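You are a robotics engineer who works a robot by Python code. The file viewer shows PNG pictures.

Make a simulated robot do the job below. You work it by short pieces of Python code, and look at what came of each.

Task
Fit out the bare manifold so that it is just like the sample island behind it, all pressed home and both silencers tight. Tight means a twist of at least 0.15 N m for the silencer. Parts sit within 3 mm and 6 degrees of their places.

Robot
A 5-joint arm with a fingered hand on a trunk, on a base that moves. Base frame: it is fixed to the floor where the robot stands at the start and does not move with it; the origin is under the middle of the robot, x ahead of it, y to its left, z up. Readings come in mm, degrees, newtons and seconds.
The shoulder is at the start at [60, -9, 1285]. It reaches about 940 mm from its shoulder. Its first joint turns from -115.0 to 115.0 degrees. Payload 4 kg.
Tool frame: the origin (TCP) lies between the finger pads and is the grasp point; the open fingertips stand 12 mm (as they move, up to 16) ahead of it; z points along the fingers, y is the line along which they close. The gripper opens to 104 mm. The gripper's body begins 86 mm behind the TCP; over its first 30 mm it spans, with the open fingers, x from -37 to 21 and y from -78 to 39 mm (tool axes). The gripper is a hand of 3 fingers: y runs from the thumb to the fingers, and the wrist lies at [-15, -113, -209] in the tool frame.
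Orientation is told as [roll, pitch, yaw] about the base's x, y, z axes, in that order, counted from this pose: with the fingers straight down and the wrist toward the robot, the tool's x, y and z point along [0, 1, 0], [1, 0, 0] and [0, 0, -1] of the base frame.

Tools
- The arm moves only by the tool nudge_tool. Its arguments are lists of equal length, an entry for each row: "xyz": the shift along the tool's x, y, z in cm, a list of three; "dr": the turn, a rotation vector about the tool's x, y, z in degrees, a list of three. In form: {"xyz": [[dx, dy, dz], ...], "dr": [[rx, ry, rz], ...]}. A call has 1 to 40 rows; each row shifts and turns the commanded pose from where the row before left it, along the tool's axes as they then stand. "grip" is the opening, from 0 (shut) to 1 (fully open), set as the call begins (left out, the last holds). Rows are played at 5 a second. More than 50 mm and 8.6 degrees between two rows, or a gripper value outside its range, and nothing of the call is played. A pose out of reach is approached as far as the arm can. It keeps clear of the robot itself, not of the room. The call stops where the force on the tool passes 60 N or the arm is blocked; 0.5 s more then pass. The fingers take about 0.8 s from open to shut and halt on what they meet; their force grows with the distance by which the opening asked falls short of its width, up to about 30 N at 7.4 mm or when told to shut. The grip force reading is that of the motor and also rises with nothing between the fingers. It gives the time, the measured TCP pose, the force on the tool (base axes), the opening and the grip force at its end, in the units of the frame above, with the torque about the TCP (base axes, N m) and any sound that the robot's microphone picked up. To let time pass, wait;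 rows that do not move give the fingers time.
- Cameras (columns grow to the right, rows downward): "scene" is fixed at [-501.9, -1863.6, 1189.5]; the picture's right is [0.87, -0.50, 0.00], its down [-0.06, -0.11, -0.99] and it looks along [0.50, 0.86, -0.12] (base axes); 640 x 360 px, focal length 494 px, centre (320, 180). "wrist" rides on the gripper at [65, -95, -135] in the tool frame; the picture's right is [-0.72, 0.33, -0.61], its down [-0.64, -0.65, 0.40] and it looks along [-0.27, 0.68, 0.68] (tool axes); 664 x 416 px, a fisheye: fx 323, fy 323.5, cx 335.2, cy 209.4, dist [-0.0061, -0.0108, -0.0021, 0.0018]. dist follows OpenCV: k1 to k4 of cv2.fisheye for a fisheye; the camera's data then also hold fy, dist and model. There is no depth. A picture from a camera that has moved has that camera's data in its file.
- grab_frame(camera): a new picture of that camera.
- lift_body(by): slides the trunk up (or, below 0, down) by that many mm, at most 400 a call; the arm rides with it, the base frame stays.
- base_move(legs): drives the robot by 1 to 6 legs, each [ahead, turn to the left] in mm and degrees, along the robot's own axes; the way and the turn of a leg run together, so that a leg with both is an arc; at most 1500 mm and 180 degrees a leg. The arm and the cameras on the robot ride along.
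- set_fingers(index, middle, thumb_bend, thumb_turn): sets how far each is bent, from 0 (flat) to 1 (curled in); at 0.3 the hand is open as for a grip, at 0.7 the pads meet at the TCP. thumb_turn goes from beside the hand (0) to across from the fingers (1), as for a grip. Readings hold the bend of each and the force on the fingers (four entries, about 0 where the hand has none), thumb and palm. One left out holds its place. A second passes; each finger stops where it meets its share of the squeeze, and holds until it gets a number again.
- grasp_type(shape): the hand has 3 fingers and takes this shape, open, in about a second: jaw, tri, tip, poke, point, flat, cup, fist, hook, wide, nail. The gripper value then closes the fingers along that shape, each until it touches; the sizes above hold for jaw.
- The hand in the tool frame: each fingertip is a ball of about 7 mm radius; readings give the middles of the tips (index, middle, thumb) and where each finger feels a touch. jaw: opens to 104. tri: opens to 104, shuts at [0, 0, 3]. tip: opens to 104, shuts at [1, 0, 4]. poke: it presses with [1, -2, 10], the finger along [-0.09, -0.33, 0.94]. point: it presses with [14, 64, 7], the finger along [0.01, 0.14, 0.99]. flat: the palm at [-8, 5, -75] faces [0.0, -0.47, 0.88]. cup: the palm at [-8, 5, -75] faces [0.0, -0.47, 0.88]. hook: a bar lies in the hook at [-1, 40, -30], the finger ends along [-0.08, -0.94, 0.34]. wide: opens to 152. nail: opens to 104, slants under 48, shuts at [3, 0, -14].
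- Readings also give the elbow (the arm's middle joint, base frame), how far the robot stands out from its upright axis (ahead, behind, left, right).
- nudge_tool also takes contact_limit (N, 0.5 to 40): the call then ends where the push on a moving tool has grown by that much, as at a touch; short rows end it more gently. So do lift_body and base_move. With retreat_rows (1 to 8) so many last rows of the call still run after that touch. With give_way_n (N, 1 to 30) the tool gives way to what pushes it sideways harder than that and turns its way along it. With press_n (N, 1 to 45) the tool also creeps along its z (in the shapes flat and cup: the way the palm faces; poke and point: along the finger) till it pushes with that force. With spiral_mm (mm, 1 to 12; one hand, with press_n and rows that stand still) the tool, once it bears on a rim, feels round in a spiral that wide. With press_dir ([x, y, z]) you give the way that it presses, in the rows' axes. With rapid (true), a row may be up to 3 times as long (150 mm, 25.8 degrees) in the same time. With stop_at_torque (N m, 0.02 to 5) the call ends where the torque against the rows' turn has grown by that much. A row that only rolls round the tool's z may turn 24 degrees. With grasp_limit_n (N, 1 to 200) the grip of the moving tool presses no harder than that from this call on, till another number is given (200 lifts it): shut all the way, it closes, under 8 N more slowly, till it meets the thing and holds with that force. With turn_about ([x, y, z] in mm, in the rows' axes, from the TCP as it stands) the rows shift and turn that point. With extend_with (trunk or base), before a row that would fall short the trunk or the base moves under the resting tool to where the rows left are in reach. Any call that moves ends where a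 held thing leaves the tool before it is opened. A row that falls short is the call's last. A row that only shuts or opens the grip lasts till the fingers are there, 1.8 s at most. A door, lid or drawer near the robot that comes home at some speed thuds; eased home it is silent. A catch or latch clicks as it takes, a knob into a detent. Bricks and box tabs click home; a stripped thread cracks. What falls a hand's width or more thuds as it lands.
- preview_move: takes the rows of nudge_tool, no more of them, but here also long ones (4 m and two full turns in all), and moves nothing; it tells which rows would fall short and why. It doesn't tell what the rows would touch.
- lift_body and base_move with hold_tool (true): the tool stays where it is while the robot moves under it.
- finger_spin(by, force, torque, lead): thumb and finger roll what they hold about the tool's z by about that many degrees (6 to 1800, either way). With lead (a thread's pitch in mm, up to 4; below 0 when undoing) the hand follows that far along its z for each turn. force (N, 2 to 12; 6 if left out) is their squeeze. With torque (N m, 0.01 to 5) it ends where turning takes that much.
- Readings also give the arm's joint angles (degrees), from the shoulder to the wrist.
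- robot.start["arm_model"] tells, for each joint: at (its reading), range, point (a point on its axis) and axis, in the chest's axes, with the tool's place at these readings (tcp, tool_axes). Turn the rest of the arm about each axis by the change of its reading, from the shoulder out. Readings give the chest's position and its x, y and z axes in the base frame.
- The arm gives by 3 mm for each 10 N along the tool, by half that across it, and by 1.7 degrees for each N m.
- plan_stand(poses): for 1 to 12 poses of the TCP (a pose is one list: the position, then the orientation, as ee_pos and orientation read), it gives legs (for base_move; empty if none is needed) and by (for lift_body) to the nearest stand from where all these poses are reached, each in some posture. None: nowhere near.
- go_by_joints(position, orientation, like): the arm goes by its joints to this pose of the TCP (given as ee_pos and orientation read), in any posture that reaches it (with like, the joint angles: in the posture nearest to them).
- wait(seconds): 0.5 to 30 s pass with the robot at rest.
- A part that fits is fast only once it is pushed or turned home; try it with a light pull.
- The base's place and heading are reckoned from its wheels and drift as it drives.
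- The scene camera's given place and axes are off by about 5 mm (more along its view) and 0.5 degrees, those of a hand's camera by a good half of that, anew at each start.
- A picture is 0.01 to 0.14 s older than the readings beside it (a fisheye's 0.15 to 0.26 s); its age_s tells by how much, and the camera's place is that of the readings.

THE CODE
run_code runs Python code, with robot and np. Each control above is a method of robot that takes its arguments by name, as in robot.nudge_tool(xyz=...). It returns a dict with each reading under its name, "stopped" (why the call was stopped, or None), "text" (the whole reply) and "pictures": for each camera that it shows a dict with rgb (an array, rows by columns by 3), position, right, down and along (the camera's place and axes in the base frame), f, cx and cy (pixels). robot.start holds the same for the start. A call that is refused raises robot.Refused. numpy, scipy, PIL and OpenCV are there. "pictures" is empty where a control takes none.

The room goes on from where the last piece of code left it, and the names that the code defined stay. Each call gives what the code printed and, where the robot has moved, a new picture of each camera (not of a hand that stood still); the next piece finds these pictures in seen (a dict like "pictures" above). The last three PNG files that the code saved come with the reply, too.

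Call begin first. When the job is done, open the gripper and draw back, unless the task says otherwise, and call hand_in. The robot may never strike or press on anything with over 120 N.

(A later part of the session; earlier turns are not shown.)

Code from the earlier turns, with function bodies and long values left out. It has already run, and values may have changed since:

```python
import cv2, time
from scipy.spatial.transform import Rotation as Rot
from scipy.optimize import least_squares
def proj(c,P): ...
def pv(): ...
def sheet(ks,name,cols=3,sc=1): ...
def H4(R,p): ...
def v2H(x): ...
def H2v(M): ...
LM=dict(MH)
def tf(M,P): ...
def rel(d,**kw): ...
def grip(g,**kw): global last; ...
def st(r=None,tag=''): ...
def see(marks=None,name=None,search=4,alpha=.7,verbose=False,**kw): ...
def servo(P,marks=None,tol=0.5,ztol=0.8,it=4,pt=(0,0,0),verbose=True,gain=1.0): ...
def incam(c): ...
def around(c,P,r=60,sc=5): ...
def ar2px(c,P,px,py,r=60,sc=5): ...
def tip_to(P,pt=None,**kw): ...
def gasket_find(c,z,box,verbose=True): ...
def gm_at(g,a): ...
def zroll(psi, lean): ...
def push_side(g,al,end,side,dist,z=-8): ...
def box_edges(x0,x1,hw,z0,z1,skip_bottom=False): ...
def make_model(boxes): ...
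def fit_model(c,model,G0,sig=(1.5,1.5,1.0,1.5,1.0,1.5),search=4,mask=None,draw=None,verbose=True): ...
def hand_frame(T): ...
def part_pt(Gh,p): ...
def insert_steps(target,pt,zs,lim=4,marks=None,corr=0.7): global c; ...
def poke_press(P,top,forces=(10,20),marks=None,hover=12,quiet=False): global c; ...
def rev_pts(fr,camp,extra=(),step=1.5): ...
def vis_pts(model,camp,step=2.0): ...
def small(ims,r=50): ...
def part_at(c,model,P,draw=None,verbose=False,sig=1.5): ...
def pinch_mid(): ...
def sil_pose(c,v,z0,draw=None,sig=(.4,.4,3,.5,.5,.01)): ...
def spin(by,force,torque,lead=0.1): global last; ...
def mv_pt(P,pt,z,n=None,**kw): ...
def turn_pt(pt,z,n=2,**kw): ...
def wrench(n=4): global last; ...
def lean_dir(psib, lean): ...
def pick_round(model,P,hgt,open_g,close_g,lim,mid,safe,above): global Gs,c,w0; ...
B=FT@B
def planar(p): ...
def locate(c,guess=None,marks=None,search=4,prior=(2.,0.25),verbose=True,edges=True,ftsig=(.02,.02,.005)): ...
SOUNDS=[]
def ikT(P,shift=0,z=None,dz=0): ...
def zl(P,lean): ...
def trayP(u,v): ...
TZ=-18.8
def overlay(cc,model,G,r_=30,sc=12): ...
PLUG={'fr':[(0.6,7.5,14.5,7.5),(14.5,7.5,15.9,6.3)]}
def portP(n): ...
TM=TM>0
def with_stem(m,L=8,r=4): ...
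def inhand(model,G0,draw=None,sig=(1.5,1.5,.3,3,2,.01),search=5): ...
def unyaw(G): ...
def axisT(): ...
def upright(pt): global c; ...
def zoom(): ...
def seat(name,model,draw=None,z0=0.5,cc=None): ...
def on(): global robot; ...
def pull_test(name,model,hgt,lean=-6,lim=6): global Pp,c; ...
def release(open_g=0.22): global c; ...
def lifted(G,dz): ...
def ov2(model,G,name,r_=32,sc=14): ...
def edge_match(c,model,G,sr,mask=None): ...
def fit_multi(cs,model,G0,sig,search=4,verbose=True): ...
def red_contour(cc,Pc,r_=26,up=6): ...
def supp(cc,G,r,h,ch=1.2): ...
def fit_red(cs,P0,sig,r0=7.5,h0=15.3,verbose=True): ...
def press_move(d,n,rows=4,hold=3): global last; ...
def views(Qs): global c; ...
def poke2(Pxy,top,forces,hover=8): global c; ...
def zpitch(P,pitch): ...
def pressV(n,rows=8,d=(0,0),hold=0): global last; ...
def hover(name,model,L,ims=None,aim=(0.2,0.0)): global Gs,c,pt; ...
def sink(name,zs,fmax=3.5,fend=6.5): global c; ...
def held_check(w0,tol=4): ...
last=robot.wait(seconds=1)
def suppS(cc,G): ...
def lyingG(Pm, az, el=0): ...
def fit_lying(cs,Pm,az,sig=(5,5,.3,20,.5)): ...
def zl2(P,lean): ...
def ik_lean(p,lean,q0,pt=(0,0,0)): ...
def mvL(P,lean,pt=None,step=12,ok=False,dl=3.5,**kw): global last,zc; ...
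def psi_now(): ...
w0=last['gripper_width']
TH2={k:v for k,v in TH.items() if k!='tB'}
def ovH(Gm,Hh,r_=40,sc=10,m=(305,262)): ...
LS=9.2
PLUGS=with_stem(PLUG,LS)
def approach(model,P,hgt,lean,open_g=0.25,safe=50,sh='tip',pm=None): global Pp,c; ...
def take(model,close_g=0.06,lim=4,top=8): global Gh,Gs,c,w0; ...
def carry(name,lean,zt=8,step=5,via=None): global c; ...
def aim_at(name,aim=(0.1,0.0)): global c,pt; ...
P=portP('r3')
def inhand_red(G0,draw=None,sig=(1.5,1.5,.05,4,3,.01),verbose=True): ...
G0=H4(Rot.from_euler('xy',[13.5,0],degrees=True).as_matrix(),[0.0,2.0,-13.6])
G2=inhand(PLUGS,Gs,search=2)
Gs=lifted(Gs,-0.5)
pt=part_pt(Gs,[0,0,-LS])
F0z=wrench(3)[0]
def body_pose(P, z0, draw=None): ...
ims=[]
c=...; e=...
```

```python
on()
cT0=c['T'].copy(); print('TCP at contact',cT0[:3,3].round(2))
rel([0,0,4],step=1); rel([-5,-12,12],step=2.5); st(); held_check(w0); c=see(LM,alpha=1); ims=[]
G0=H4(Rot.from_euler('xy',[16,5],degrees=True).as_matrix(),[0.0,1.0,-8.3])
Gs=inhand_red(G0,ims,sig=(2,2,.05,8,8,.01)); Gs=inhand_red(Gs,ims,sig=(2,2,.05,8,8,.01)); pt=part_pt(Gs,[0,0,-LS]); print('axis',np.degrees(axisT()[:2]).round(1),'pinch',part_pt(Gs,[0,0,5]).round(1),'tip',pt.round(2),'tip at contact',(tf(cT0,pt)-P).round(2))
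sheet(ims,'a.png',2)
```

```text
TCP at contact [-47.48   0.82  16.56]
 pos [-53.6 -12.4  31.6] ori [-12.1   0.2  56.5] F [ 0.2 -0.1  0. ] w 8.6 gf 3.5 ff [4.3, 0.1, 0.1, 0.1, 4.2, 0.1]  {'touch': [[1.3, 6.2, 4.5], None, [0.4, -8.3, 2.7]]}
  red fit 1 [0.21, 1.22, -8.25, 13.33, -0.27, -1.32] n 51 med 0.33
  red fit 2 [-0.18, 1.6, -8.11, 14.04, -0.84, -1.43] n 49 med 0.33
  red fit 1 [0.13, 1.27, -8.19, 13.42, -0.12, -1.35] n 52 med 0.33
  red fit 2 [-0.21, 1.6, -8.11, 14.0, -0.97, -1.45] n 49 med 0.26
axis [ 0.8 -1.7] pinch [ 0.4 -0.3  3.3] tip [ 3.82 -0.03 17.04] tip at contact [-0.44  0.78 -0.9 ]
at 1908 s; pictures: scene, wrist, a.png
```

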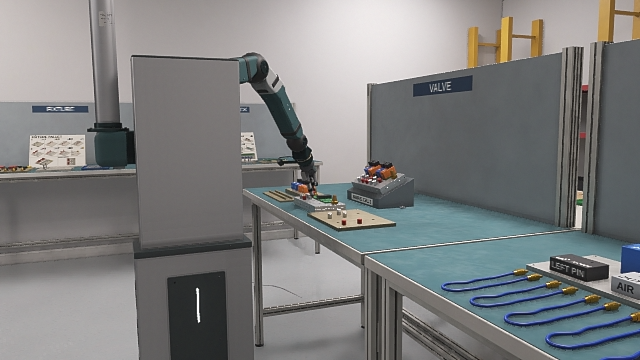

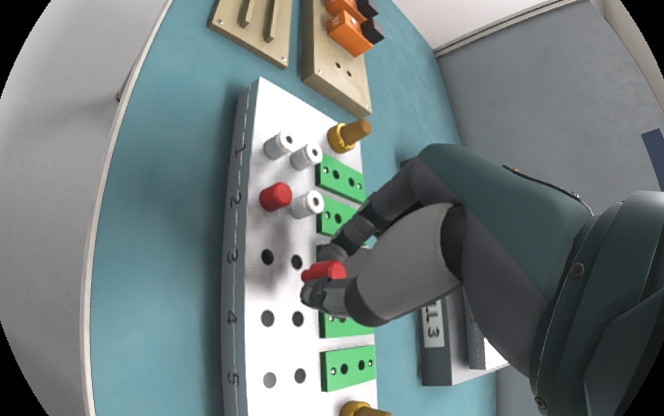

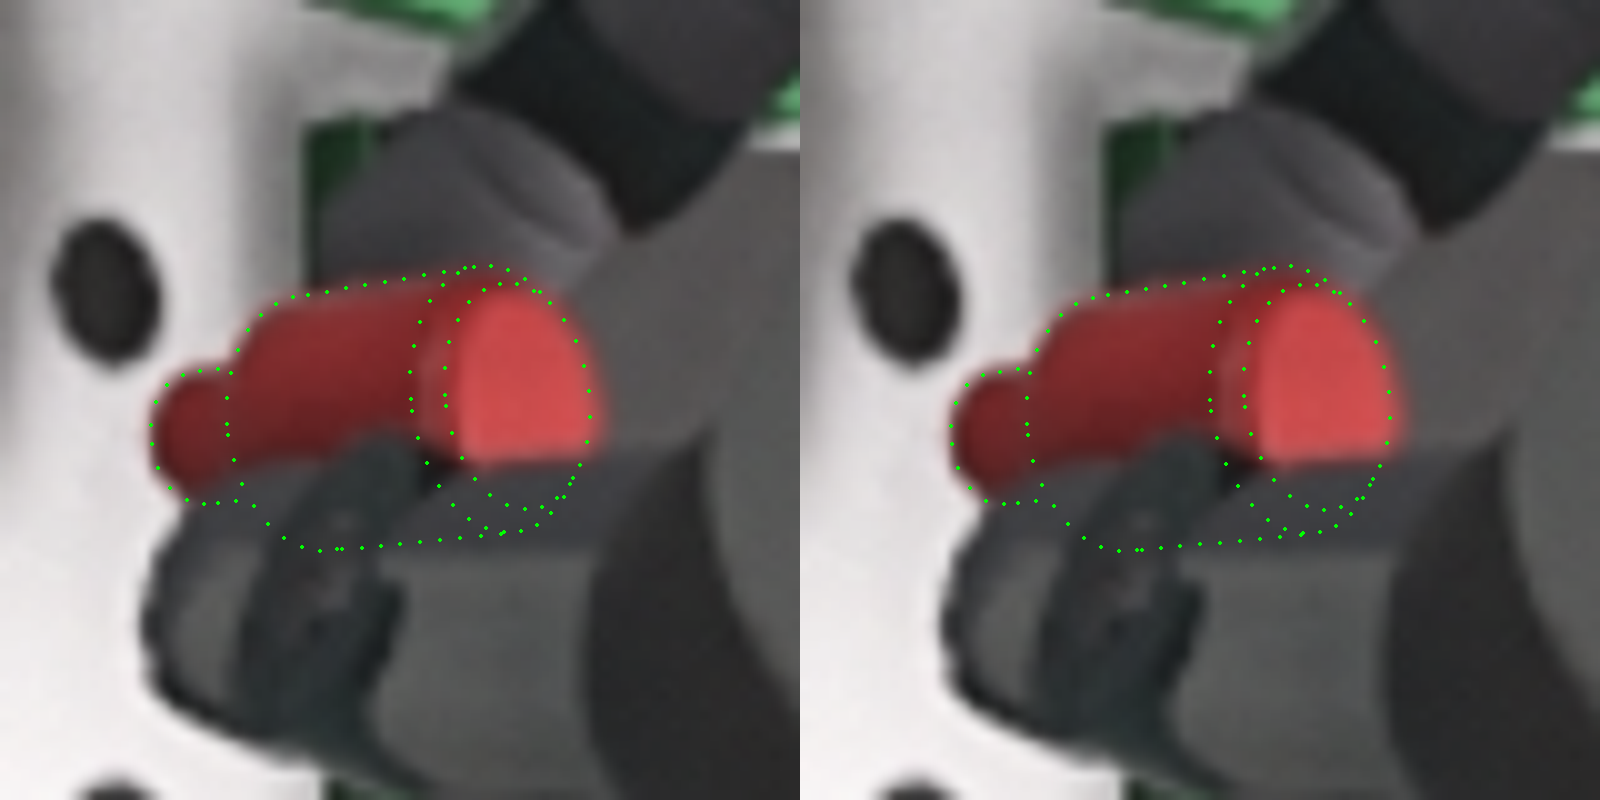

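```python
on()
Gs=lifted(Gs,0.5); pt=part_pt(Gs,[0,0,-LS]); e=P-tf(c['T'],pt); rel([e[0],e[1],0],step=3); c=see(LM); rel(P+[0,0,3]-tf(c['T'],pt),step=2.5)
def peck(name,aim,zs=(0,-1.0,-2.0,-3.0),fth=1.2,ims=None):
    global c
    P=portP(name); c=servo(P+[aim[0],aim[1],1.3],LM,tol=.35,ztol=.7,pt=pt,gain=.6,verbose=False,it=4); F0z=wrench(2)[0]; out=[(tf(c['T'],pt)-P).round(2).tolist()]; good=True
    for z in zs:
        p=tf(c['T'],pt)-P; e=np.array(aim)-p[:2]; e=np.where(np.abs(e)>.4,e*.5,0); rel([e[0],e[1],max(z-p[2],-1.5)],step=.7,hold=4); F=B[:3,:3]@np.array(last['mean force'])-F0z; c=see(LM); p=tf(c['T'],pt)-P
        out.append((p.round(2).tolist(),F.round(1).tolist()))
        if F[2]>fth or last['grip_force']<1.5: good=False; break
    if ims is not None: ims.append(ov2(PLUGS,Gs,name,sc=10))
    print(aim,*out,sep='\n    '); return good
ims=[]; r=peck('r3',(0.3,0),ims=ims); print(r); sheet(ims,'a.png',1)
```

```text
(0.3, 0)
    [0.18, -0.24, 1.64]
    ([-0.45, 0.24, 0.46], [0.1, 0.2, -0.1])
    ([0.51, -0.09, -1.08], [-0.1, -0.3, 1.4])
False
at 1919 s; pictures: scene, wrist, a.png
```

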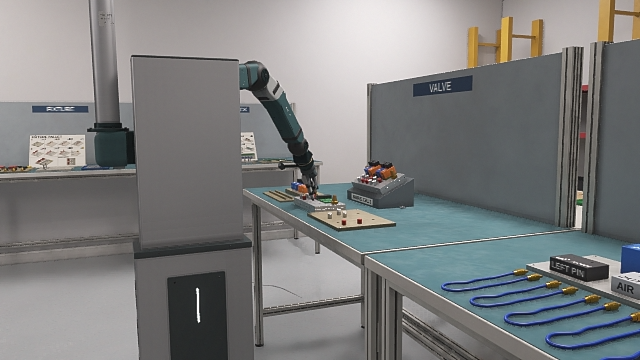

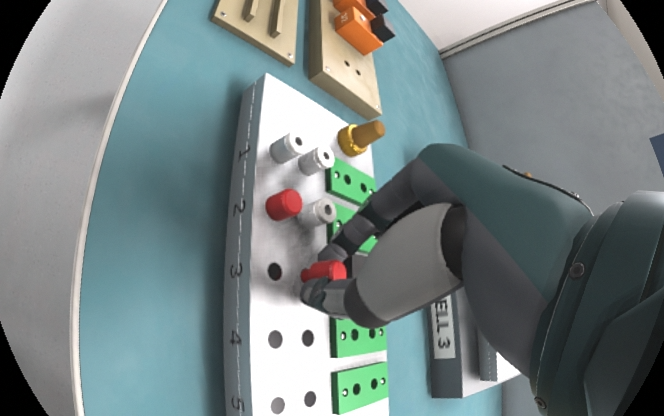

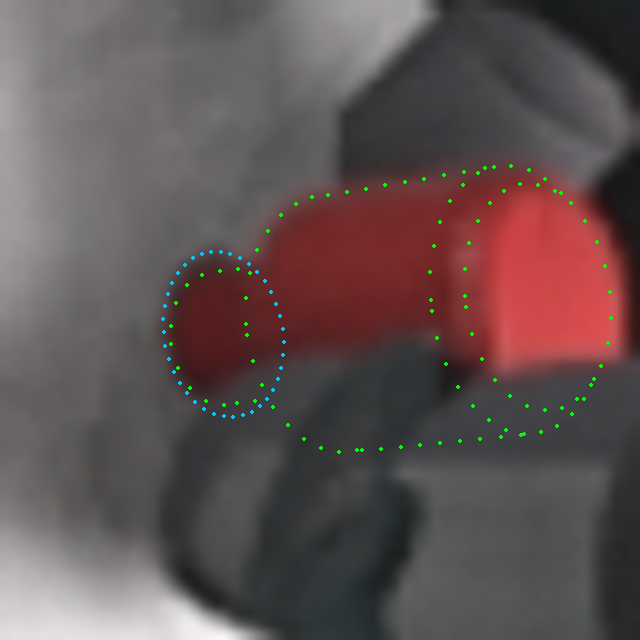

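```python
on()
ims=[]
for aim in [(1.3,0.0),(1.9,0.1),(1.2,0.7),(1.2,-0.7)]:
    rel([0,0,3.5],step=1); r=peck('r3',aim,ims=ims); print(r)
    if r: break
while len(ims)%2: ims.append(ims[-1])
sheet(ims,'a.png',2)
```

```text
(1.3, 0.0)
    [0.59, 0.98, 1.34]
    ([0.63, 0.51, -0.45], [0.1, -0.1, 1.1])
    ([1.56, -0.34, -1.11], [0.2, 0.5, 1.3])
False
(1.9, 0.1)
    [2.07, 0.31, 1.75]
    ([1.67, -0.57, 0.77], [-0.0, 0.1, 0.0])
    ([1.02, 0.2, -1.35], [-0.1, -1.4, 0.7])
    ([1.63, -0.36, -1.17], [-0.7, -1.4, 0.2])
    ([1.91, -0.08, -1.51], [-0.7, -2.4, 2.0])
False
(1.2, 0.7)
    [1.33, 0.36, 1.25]
    ([1.21, 0.18, 0.15], [-0.7, -0.7, 0.4])
    ([0.4, 0.47, -0.84], [0.1, -0.4, 1.2])
    ([1.4, 0.23, -0.79], [-0.2, 0.1, 0.5])
    ([1.47, 0.25, -1.98], [-0.0, 0.2, 2.6])
False
(1.2, -0.7)
    [1.1, -1.11, 0.95]
    ([1.09, -1.23, -0.62], [0.2, 0.5, 0.5])
    ([1.03, -1.23, -0.56], [0.3, 0.8, 0.5])
    ([0.81, -0.01, -1.22], [-0.1, -0.4, 1.4])
False
at 1969 s; pictures: scene, wrist, a.png
```

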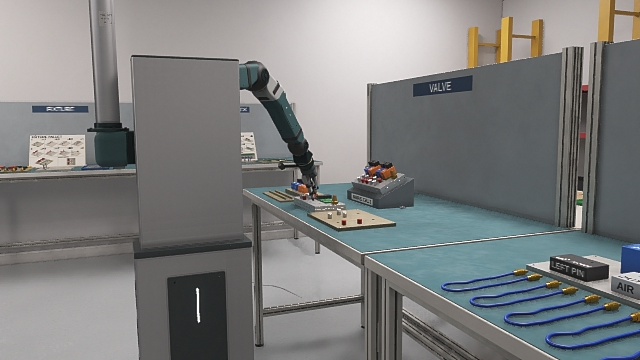

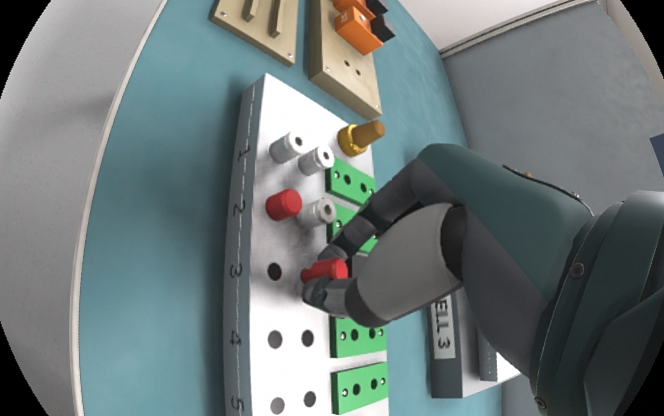

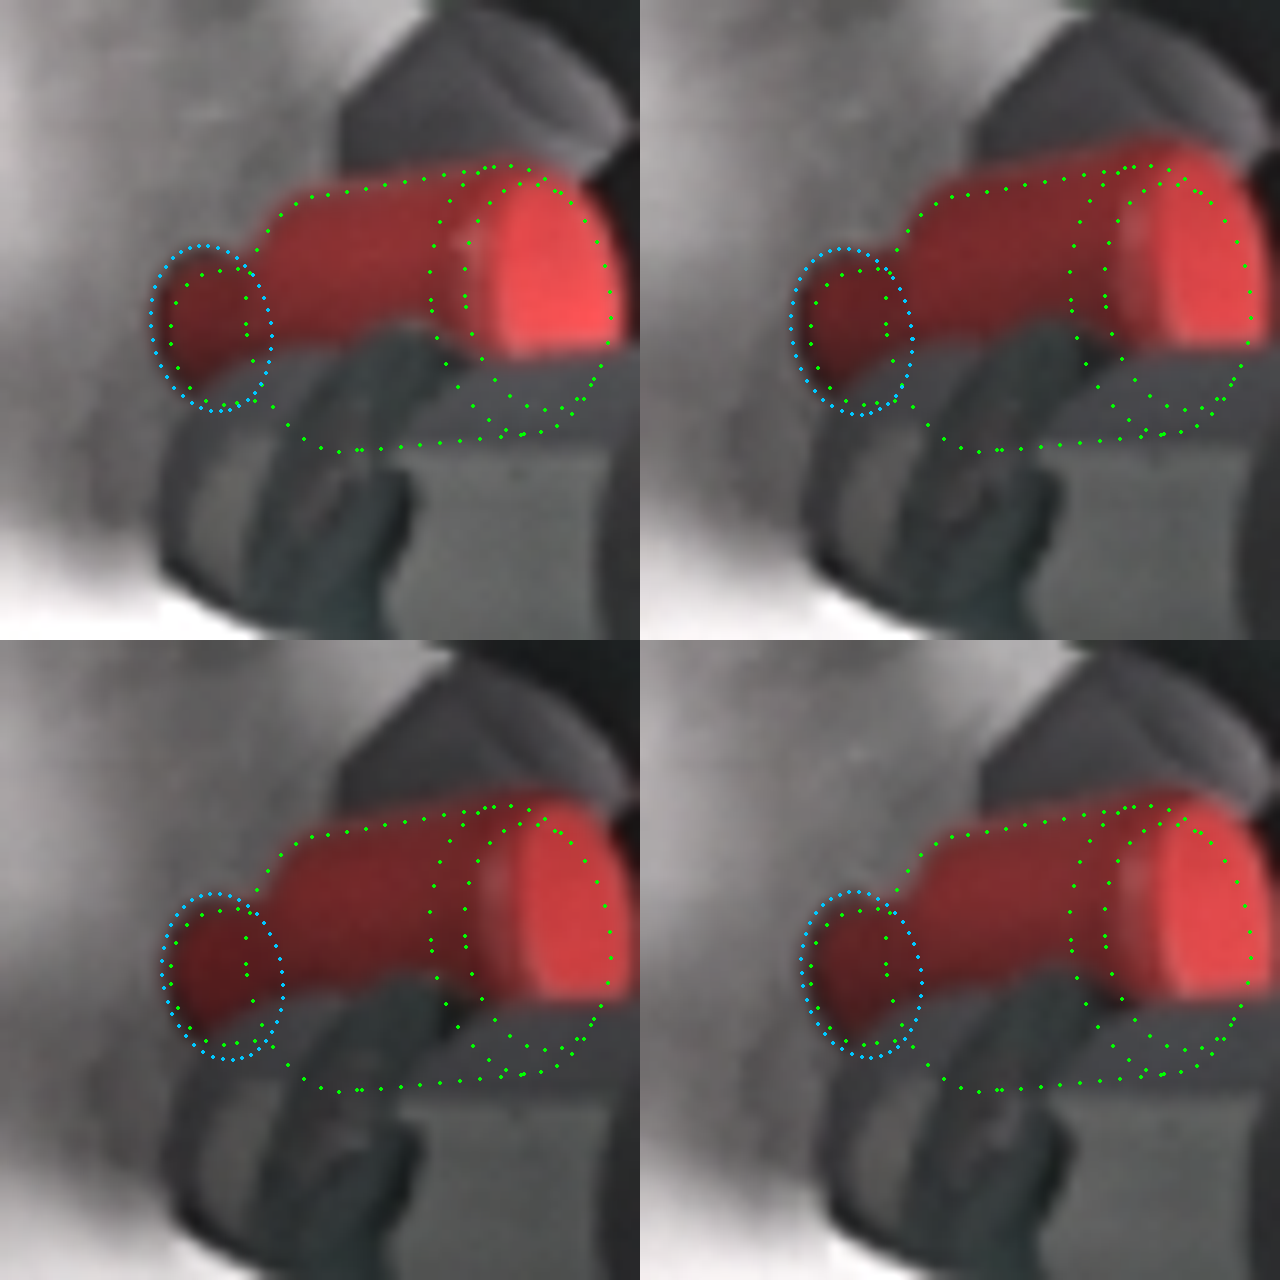

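```python
on()
rel([0,0,4],step=1); rel([-5,-12,10],step=2.5); st(); held_check(w0); c=see(LM,alpha=1); ims=[]
G0=H4(Rot.from_euler('xy',[20,4],degrees=True).as_matrix(),[-0.2,1.6,-7.2])
Gs=inhand_red(G0,None,sig=(2,2,.05,8,8,.01)); Gs=inhand_red(Gs,ims,sig=(2,2,.05,8,8,.01)); pt=part_pt(Gs,[0,0,-LS]); print('axis',np.degrees(axisT()[:2]).round(1),'pinch',part_pt(Gs,[0,0,4]).round(1),'tip',pt.round(2))
sheet(ims,'a.png',1)
```

```text
pos [-48.2 -10.8  29.9] ori [-12.2   0.1  56.5] F [-0.3 -0.4 -0.6] w 7.8 gf 4.5 ff [4.2, 0.0, 0.0, 0.1, 4.2, 0.0]  {'touch': [[0.8, 8.5, 3.7], None, [1.4, -7.0, 3.6]]}
  red fit 1 [0.74, 2.41, -6.97, 17.67, 0.97, -1.15] n 55 med 0.29
  red fit 2 [0.34, 2.83, -6.79, 19.89, 2.41, -0.97] n 53 med 0.23
  red fit 1 [0.76, 2.39, -6.96, 18.2, 1.54, -1.09] n 55 med 0.36
  red fit 2 [0.36, 2.83, -6.79, 19.72, 2.04, -1.03] n 53 med 0.22
axis [ 7.2 -2.4] pinch [1.5 0.5 3. ] tip [ 5.94  0.06 15.44]
at 1972 s; pictures: scene, wrist, a.png
```

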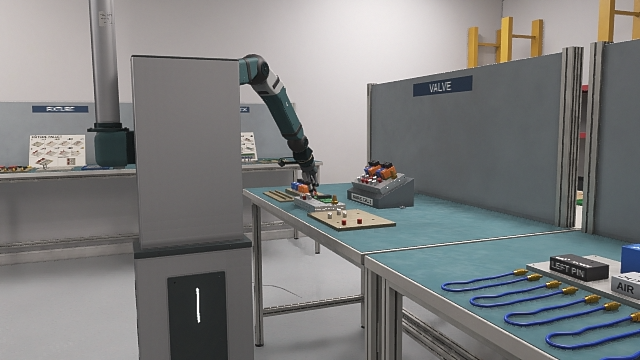

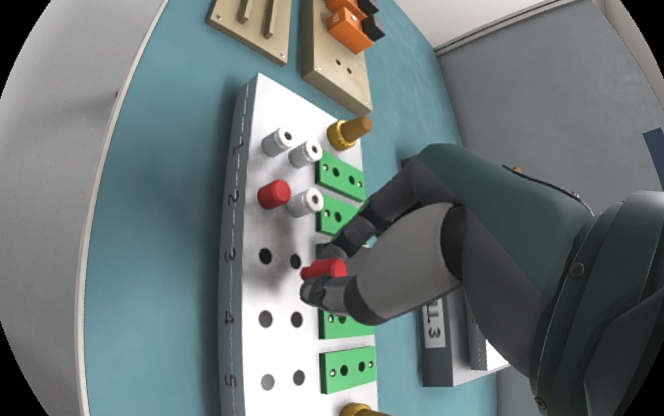

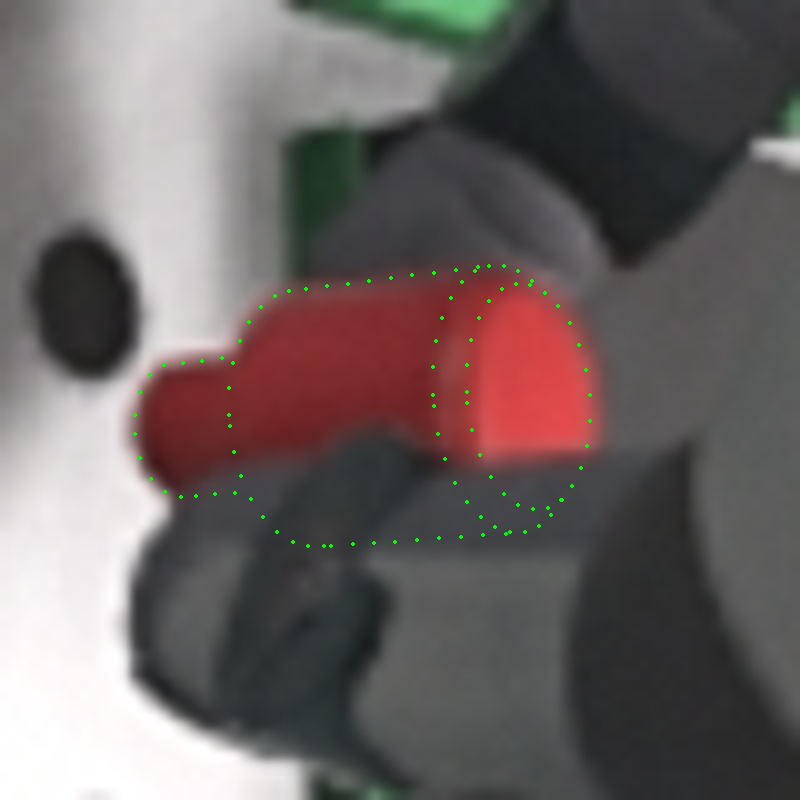

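```python
on()
H=np.array([-35.8,-191.5,-18.4])
mvL([-55,-125,7],-14,pt=pt,step=5); held_check(w0); mvL([-40,-185,6],-14,pt=pt,step=5); held_check(w0); mvL(H+[0,0,12],-14,pt=pt,step=4); held_check(w0)
c=see(LM,alpha=1); ims=[]; Gs=inhand_red(Gs,ims); pt=part_pt(Gs,[0,0,-LS]); print('axis',np.degrees(axisT()[:2]).round(1),psi_now())
rel(H+[0,0,3]-tf(c['T'],pt),step=2.5); c=servo(H+[0.3,0,1.5],{**LM,**TH2},tol=.4,ztol=.8,pt=pt,gain=.6,verbose=False); F0z=wrench(2)[0]
for z in (0,-1.3,-2.5,-3.5):
    p=tf(c['T'],pt)-H; pm=tf(c['T'],[0.8,0,3.5])-H; e=-p[:2]*.5 if z>-2 else -pm[:2]*.6
    rel([e[0],e[1],z-p[2]],step=.7,hold=3); F=B[:3,:3]@np.array(last['mean force'])-F0z; c=see({**LM,**TH2}); print((tf(c['T'],pt)-H).round(2),(tf(c['T'],[0.8,0,3.5])-H).round(2),F.round(1),last.get('touch'))
    if F[2]>1.2: break
ims.append(ovH(Gs,H,m=(318,272))); sheet(ims,'a.png',2)
```

```text
red fit 1 [0.88, 2.12, -7.06, 18.58, 3.54, -0.75] n 54 med 0.32
  red fit 2 [0.74, 2.3, -6.99, 20.5, 4.89, -0.55] n 51 med 0.2
axis [ 7.9 -1. ] [ 44.9 -14.3  -0.2]
[ 0.06 -0.75  0.06] [ 1.2  -1.85 12.93] [0.2 0.3 0.1] [[0.4, 8.2, 3.4], None, [1.2, -7.0, 3.4]]
[-0.18 -0.59 -1.65] [ 0.98 -1.69 11.22] [-0.1  0.   0.5] [[0.6, 7.6, 4.5], None, [0.5, -6.6, 2.8]]
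[-1.42  0.99 -3.06] [-0.25 -0.14  9.8 ] [0.2 0.1 0.2] [[1.7, 8.2, 3.7], None, [0.1, -7.7, 3.3]]
[-1.53  0.03 -3.15] [-0.37 -1.08  9.71] [ 0.1 -0.3  0.1] [[1.2, 7.9, 3.3], None, [-0.5, -6.9, 3.7]]
at 1995 s; pictures: scene, wrist, a.png
```

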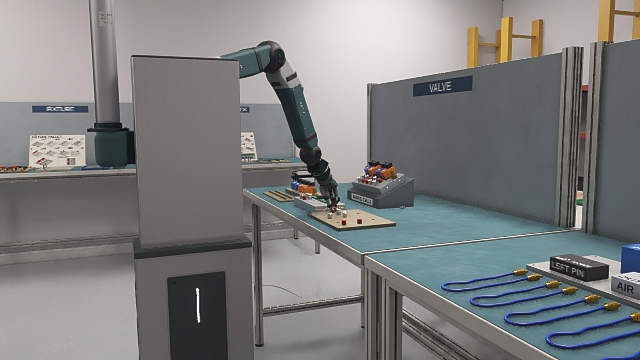

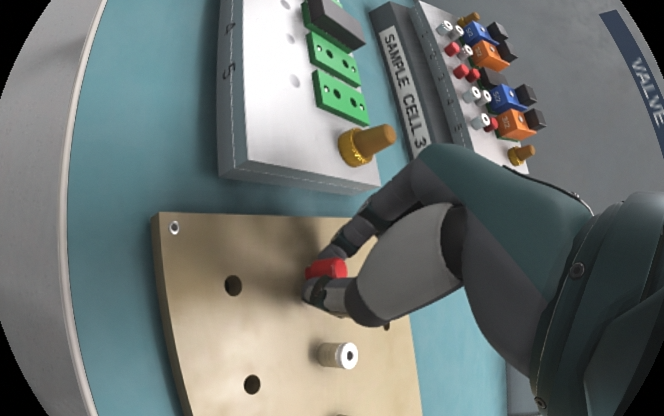

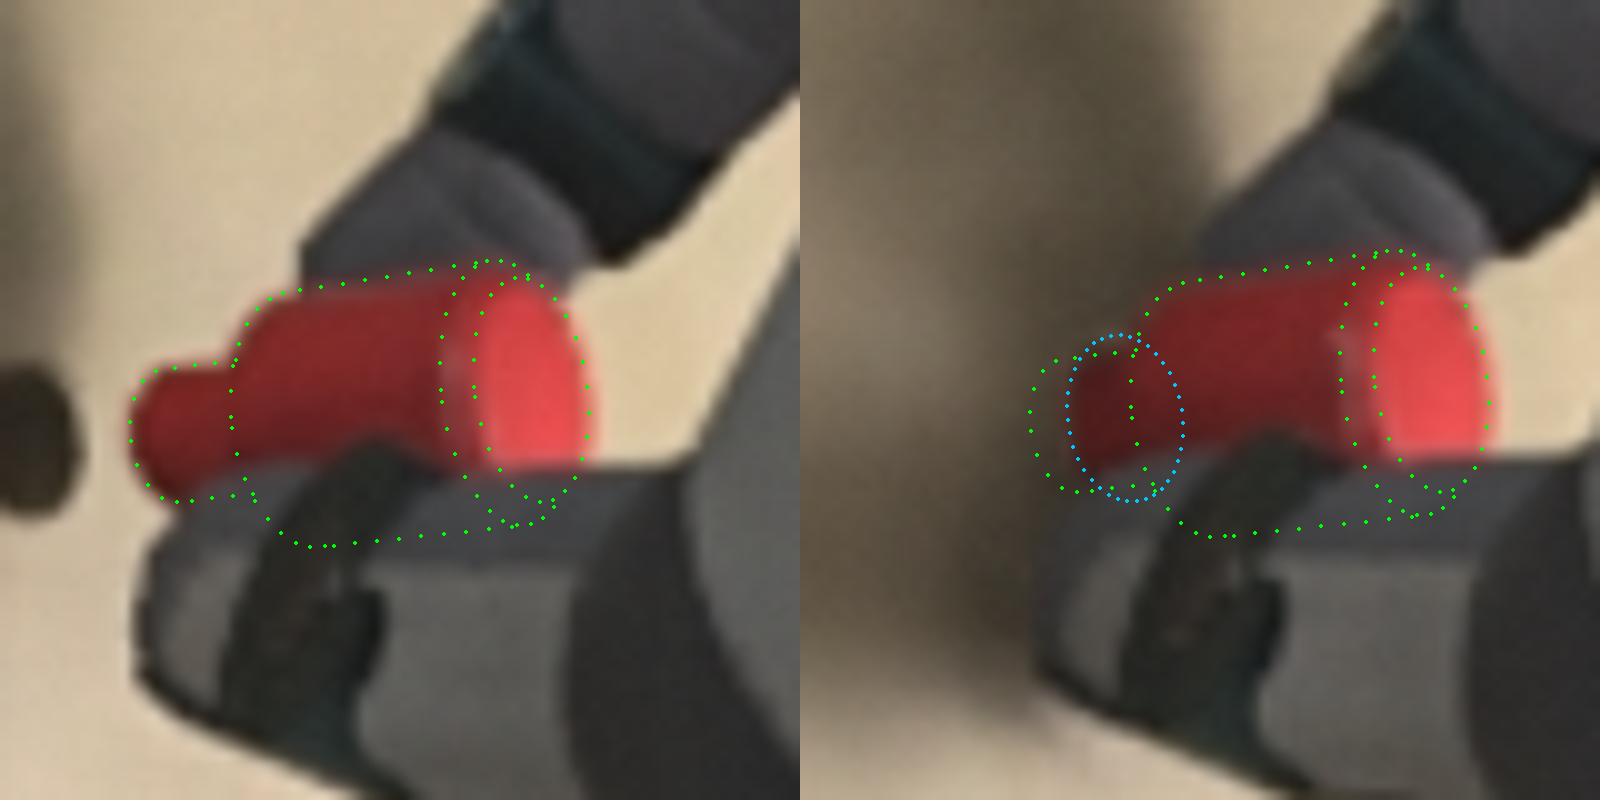

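```python
on()
rel([-0.7,0.8,-0.5],step=.5,hold=3); F=B[:3,:3]@np.array(last['mean force'])-F0z; print(F.round(1))
grip(0.25); st(); c=see({**LM,**TH2}); ims=[ovH(Gs,H,m=(318,272))]
rel([0,0,2],ok=True); rel([0,0,34],step=3,ok=True); c=see(LM,alpha=1)
G=fit_model(c['cT'],PLUG,H4(np.eye(3),[H[0],H[1],TZ]),sig=(.2,.2,3,1,1,.01),draw=ims); sheet(ims,'a.png',2)
```

```text
[ 0.5 -0.2  0.4]
 pos [ -36.5 -191.3   -4.9] ori [-13.9   0.1  45. ] F [-0.1  0.   0.2] w 26.1 gf 0.0 ff [0.3, 0.1, 0.1, 0.0, 0.1, 0.1]  
fit [-35.93, -191.11, -18.91, -0.54, 0.07, -0.0] n 104 / 118 med px 0.32 sd [0.2, 0.1, 0.29, 0.51, 0.69, 0.01]
at 2002 s; pictures: scene, wrist, a.png
```

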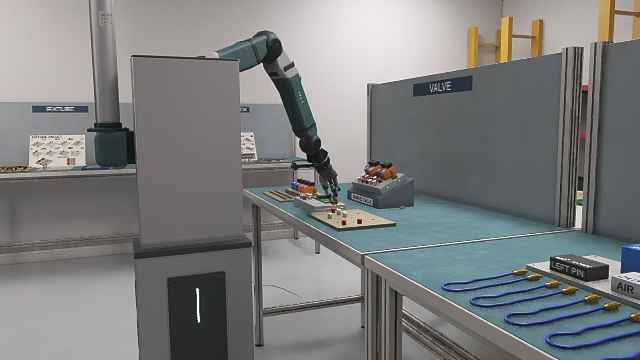

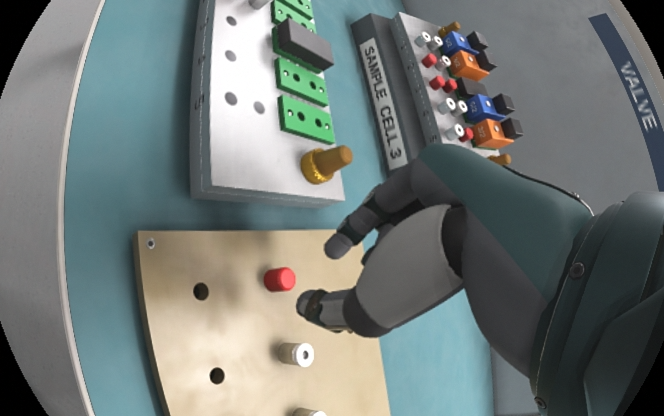

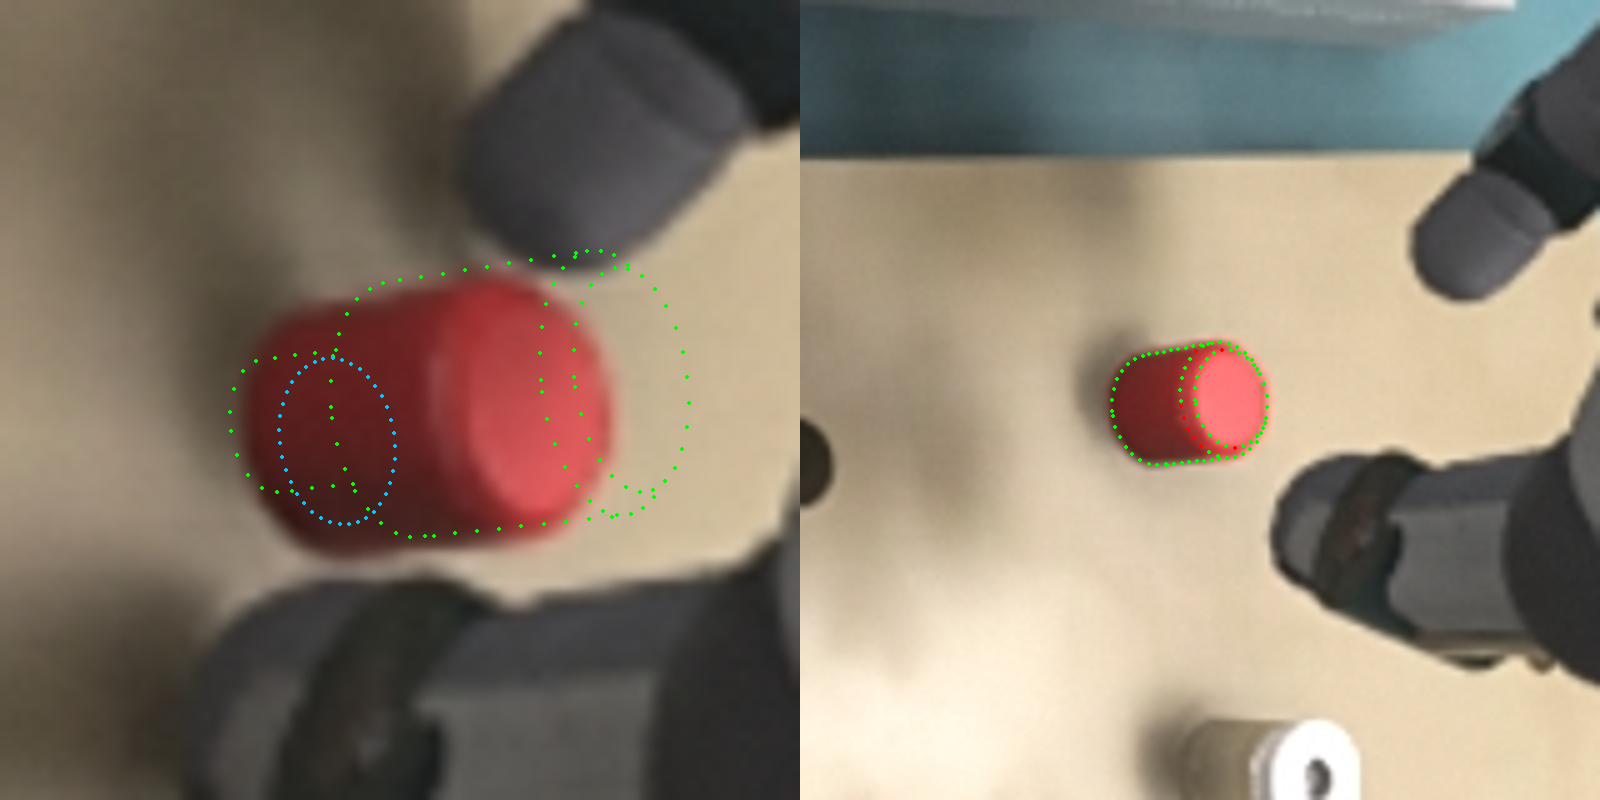

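```python
on()
mid3=np.array([-0.2,0.9,3.3])
rel([0,0,12],step=6); im=approach(PLUG,np.array([-35.9,-191.2,TZ]),11.5,0,open_g=0.25,safe=45,sh='tri',pm=mid3); take(PLUG,close_g=0.02,lim=8,top=9); st()
carry('f3',0,zt=16,via=[(-60,-130)]); ims=[im]; Gs=inhand_red(lifted(Gs,0.4),ims); print('axis',np.degrees(axisT()[:2]).round(1),'pinch',part_pt(Gs,[0,0,11.2]).round(1),psi_now()); sheet(ims,'a.png',2); st()
```

```text
part [ -36.08 -191.    -18.8 ] nominal [ -35.9 -191.2  -18.8]
part [ -35.88 -191.    -18.8 ]
fit [-36.13, -190.98, -18.8, 0.0, 0.0, 0.0] n 121 / 126 med px 0.28 sd [0.07, 0.06, 0.01, 0.01, 0.01, 0.01]
mid-part [ 0.59 -0.04 11.67] [26.1 -0.1  0. ]
in hand before [  0.38   0.12 -14.97   0.14   0.03   0.  ]
 pos [ -36.5 -191.4   -3.9] ori [-0.1  0.2 26.1] F [0.1 0.1 0.3] w 9.6 gf 6.0 ff [1.3, 3.6, 0.0, 0.1, 5.2, 0.0]  {'touch': [[4.9, 7.8, 2.5], [-5.4, 6.8, 4.3], [-0.5, -6.2, 3.1]]}
 pos [ -35.9 -191.4   31.9] ori [-0.2  0.1 26.1] F [-0.4  0.  -0.5] w 9.4 gf 5.4 ff [1.7, 3.7, 0.1, 0.0, 5.3, 0.0]  {'touch': [[4.8, 8.1, 3.4], [-4.9, 7.0, 3.7], [-0.8, -5.4, 2.4]]}
  red fit 1 [2.38, -0.53, -14.57, 0.95, 3.91, 0.0] n 64 med 0.3
  red fit 2 [2.0, -0.08, -14.57, 1.33, 1.67, 0.0] n 53 med 0.23
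axis [ 1.8 -0.1] pinch [-0.3  2.3  3.4] [41.4 -0.   0.4]
 pos [-71.3  -2.4  41.3] ori [-0.  -0.2 41.4] F [ 0.4 -0.2  0.3] w 9.4 gf 5.7 ff [1.8, 3.8, 0.0, 0.1, 5.2, 0.1]  {'touch': [[5.0, 7.8, 3.3], [-4.9, 6.8, 4.5], [-2.0, -6.0, 3.2]]}
at 2029 s; pictures: scene, wrist, a.png
```

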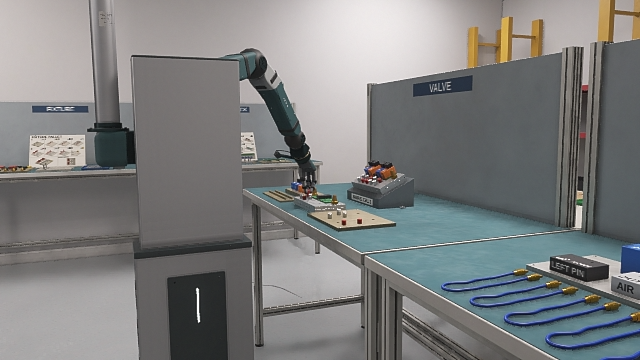

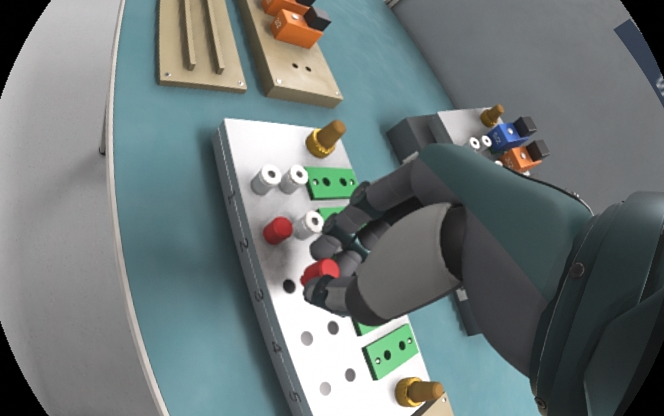

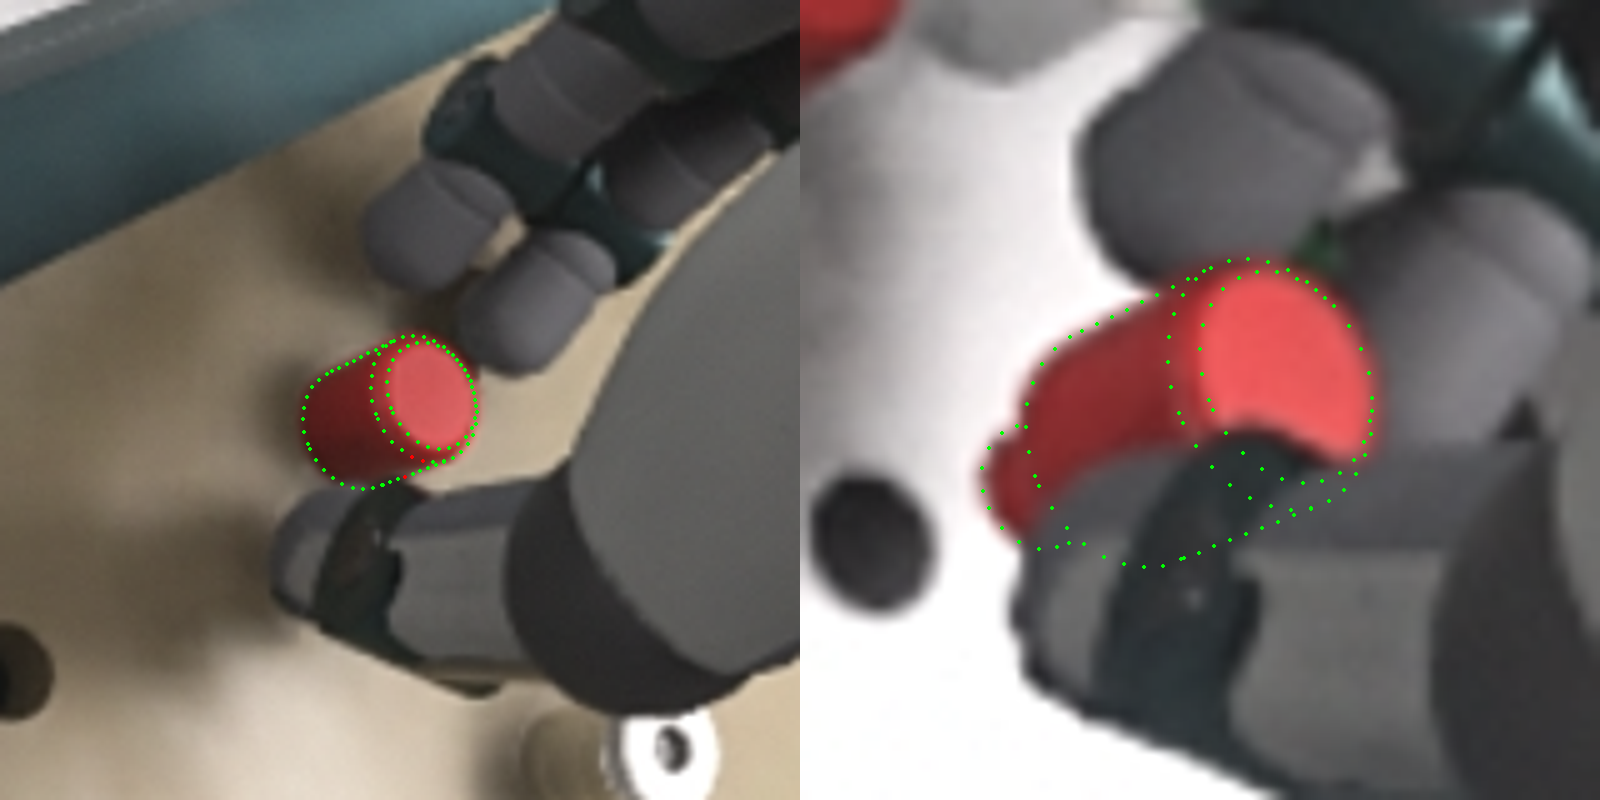

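```python
on()
P=portP('f3'); aim_at('f3',(0.3,0.1)); F0z=wrench(3)[0]; ims=[]
for z in (0,-1.3,-2.6,-4,-5.5,-7):
    p=tf(c['T'],pt)-P; e=np.array([.3,.1])-p[:2]; e=np.where(np.abs(e)>.4,e*.5,0); rel([e[0],e[1],max(z-p[2],-1.8)],step=.7,hold=4); F=B[:3,:3]@np.array(last['mean force'])-F0z; c=see(LM); p=tf(c['T'],pt)-P
    print(p.round(2),F.round(1),last['grip_force']); ims.append(ov2(PLUGS,Gs,'f3',sc=8))
    if F[2]>3.5 or last['grip_force']<1.5: break
while len(ims)%3: ims.append(ims[-1])
sheet(ims,'a.png',3)
```

```text
tip [-0.    0.13  2.81] psi [41.5  0.   0.3] axis [ 1.9 -0.1]
[0.17 0.07 1.59] [ 0.1  0.2 -0.5] 5.9
[ 0.66 -0.46 -0.59] [ 0.3  0.7 -0.1] 5.3
[ 0.6   0.49 -1.73] [ 0.1 -0.4  1.5] 5.6
[ 0.59  0.66 -3.15] [-0.9 -0.4  2.9] 7.9
[ 0.28  0.32 -4.8 ] [-0.9 -0.9  4.4] 7.8
at 2044 s; pictures: scene, wrist, a.png
```

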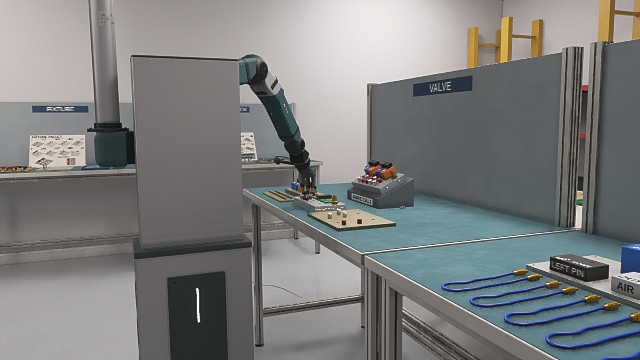

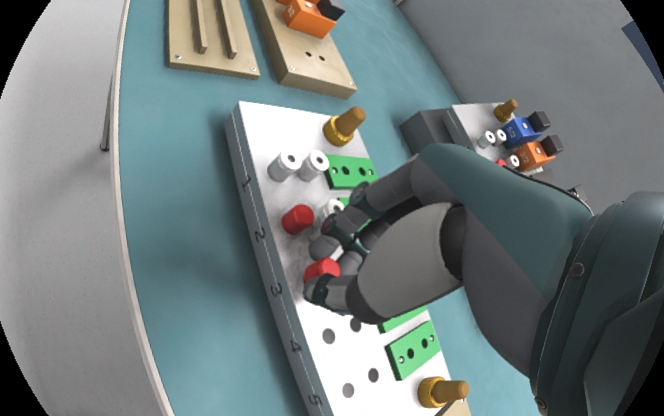

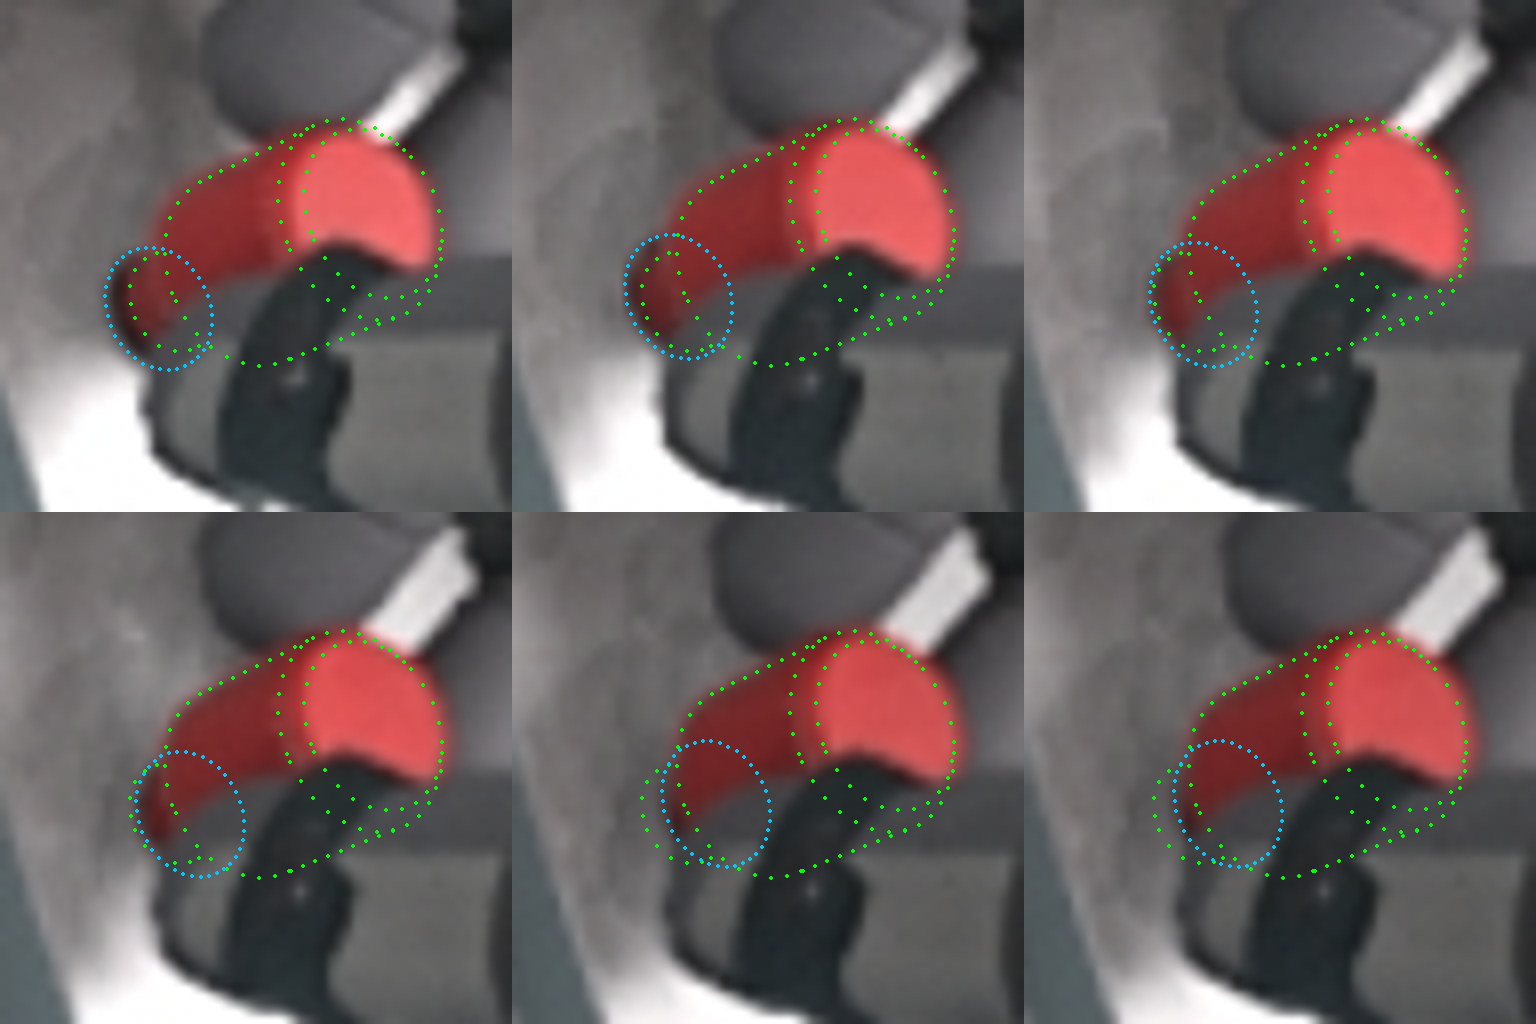

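```python
on()
ims=[]; n0=len(SOUNDS)
for z in (-6.2,-7.5,-8.8,-10,-11,-12):
    p=tf(c['T'],pt)-P; e=np.array([.1,.1])-p[:2]; e=np.where(np.abs(e)>.4,e*.5,0); rel([e[0],e[1],max(z-p[2],-1.8)],step=.7,hold=4); F=B[:3,:3]@np.array(last['mean force'])-F0z; c=see(LM); p=tf(c['T'],pt)-P
    print(p.round(2),F.round(1),last['grip_force'],last['finger forces'],last.get('touch')); ims.append(ov2(PLUGS,Gs,'f3',sc=8))
    if F[2]>11 or last['grip_force']<1.5 or len(SOUNDS)>n0: break
while len(ims)%3: ims.append(ims[-1])
sheet(ims,'a.png',3)
```

```text
[ 0.61  0.21 -5.55] [-1.  -0.3  5.6] 8.2 [3.8, 7.1, 0.0, 0.0, 8.5, 0.0] [[4.8, 8.1, 4.0], [-4.8, 7.2, 5.1], [0.0, -5.7, 2.7]]
[ 0.83  0.18 -6.3 ] [ 0.6 -0.5  7.4] 8.4 [3.6, 5.9, 0.0, 0.0, 8.8, 0.1] [[5.0, 7.9, 2.7], [-4.5, 6.2, 4.1], [-0.1, -5.9, 2.9]]
[ 0.63  0.56 -6.81] [ 0.7 -1.3  7.7] 8.2 [3.7, 6.7, 0.0, 0.0, 9.0, 0.1] [[5.4, 6.9, 2.6], [-4.9, 6.5, 5.1], [0.5, -5.6, 3.1]]
[ 1.07  0.66 -7.25] [-0.3 -0.6  9.4] 8.4 [5.8, 7.6, 0.0, 0.1, 9.8, 0.1] [[5.6, 7.8, 4.0], [-5.4, 6.9, 5.5], [0.3, -6.2, 2.8]]
   HEARD (2053.3, 'nudge_tool', 'snap')
[ 6.000e-01  1.000e-02 -1.035e+01] [1.3 0.4 8.2] 7.7 [6.0, 7.8, 0.0, 0.1, 8.2, 0.0] [[5.0, 8.4, 3.8], [-5.2, 6.9, 6.4], [0.6, -6.0, 2.5]]
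at 2054 s; pictures: scene, wrist, a.png
```

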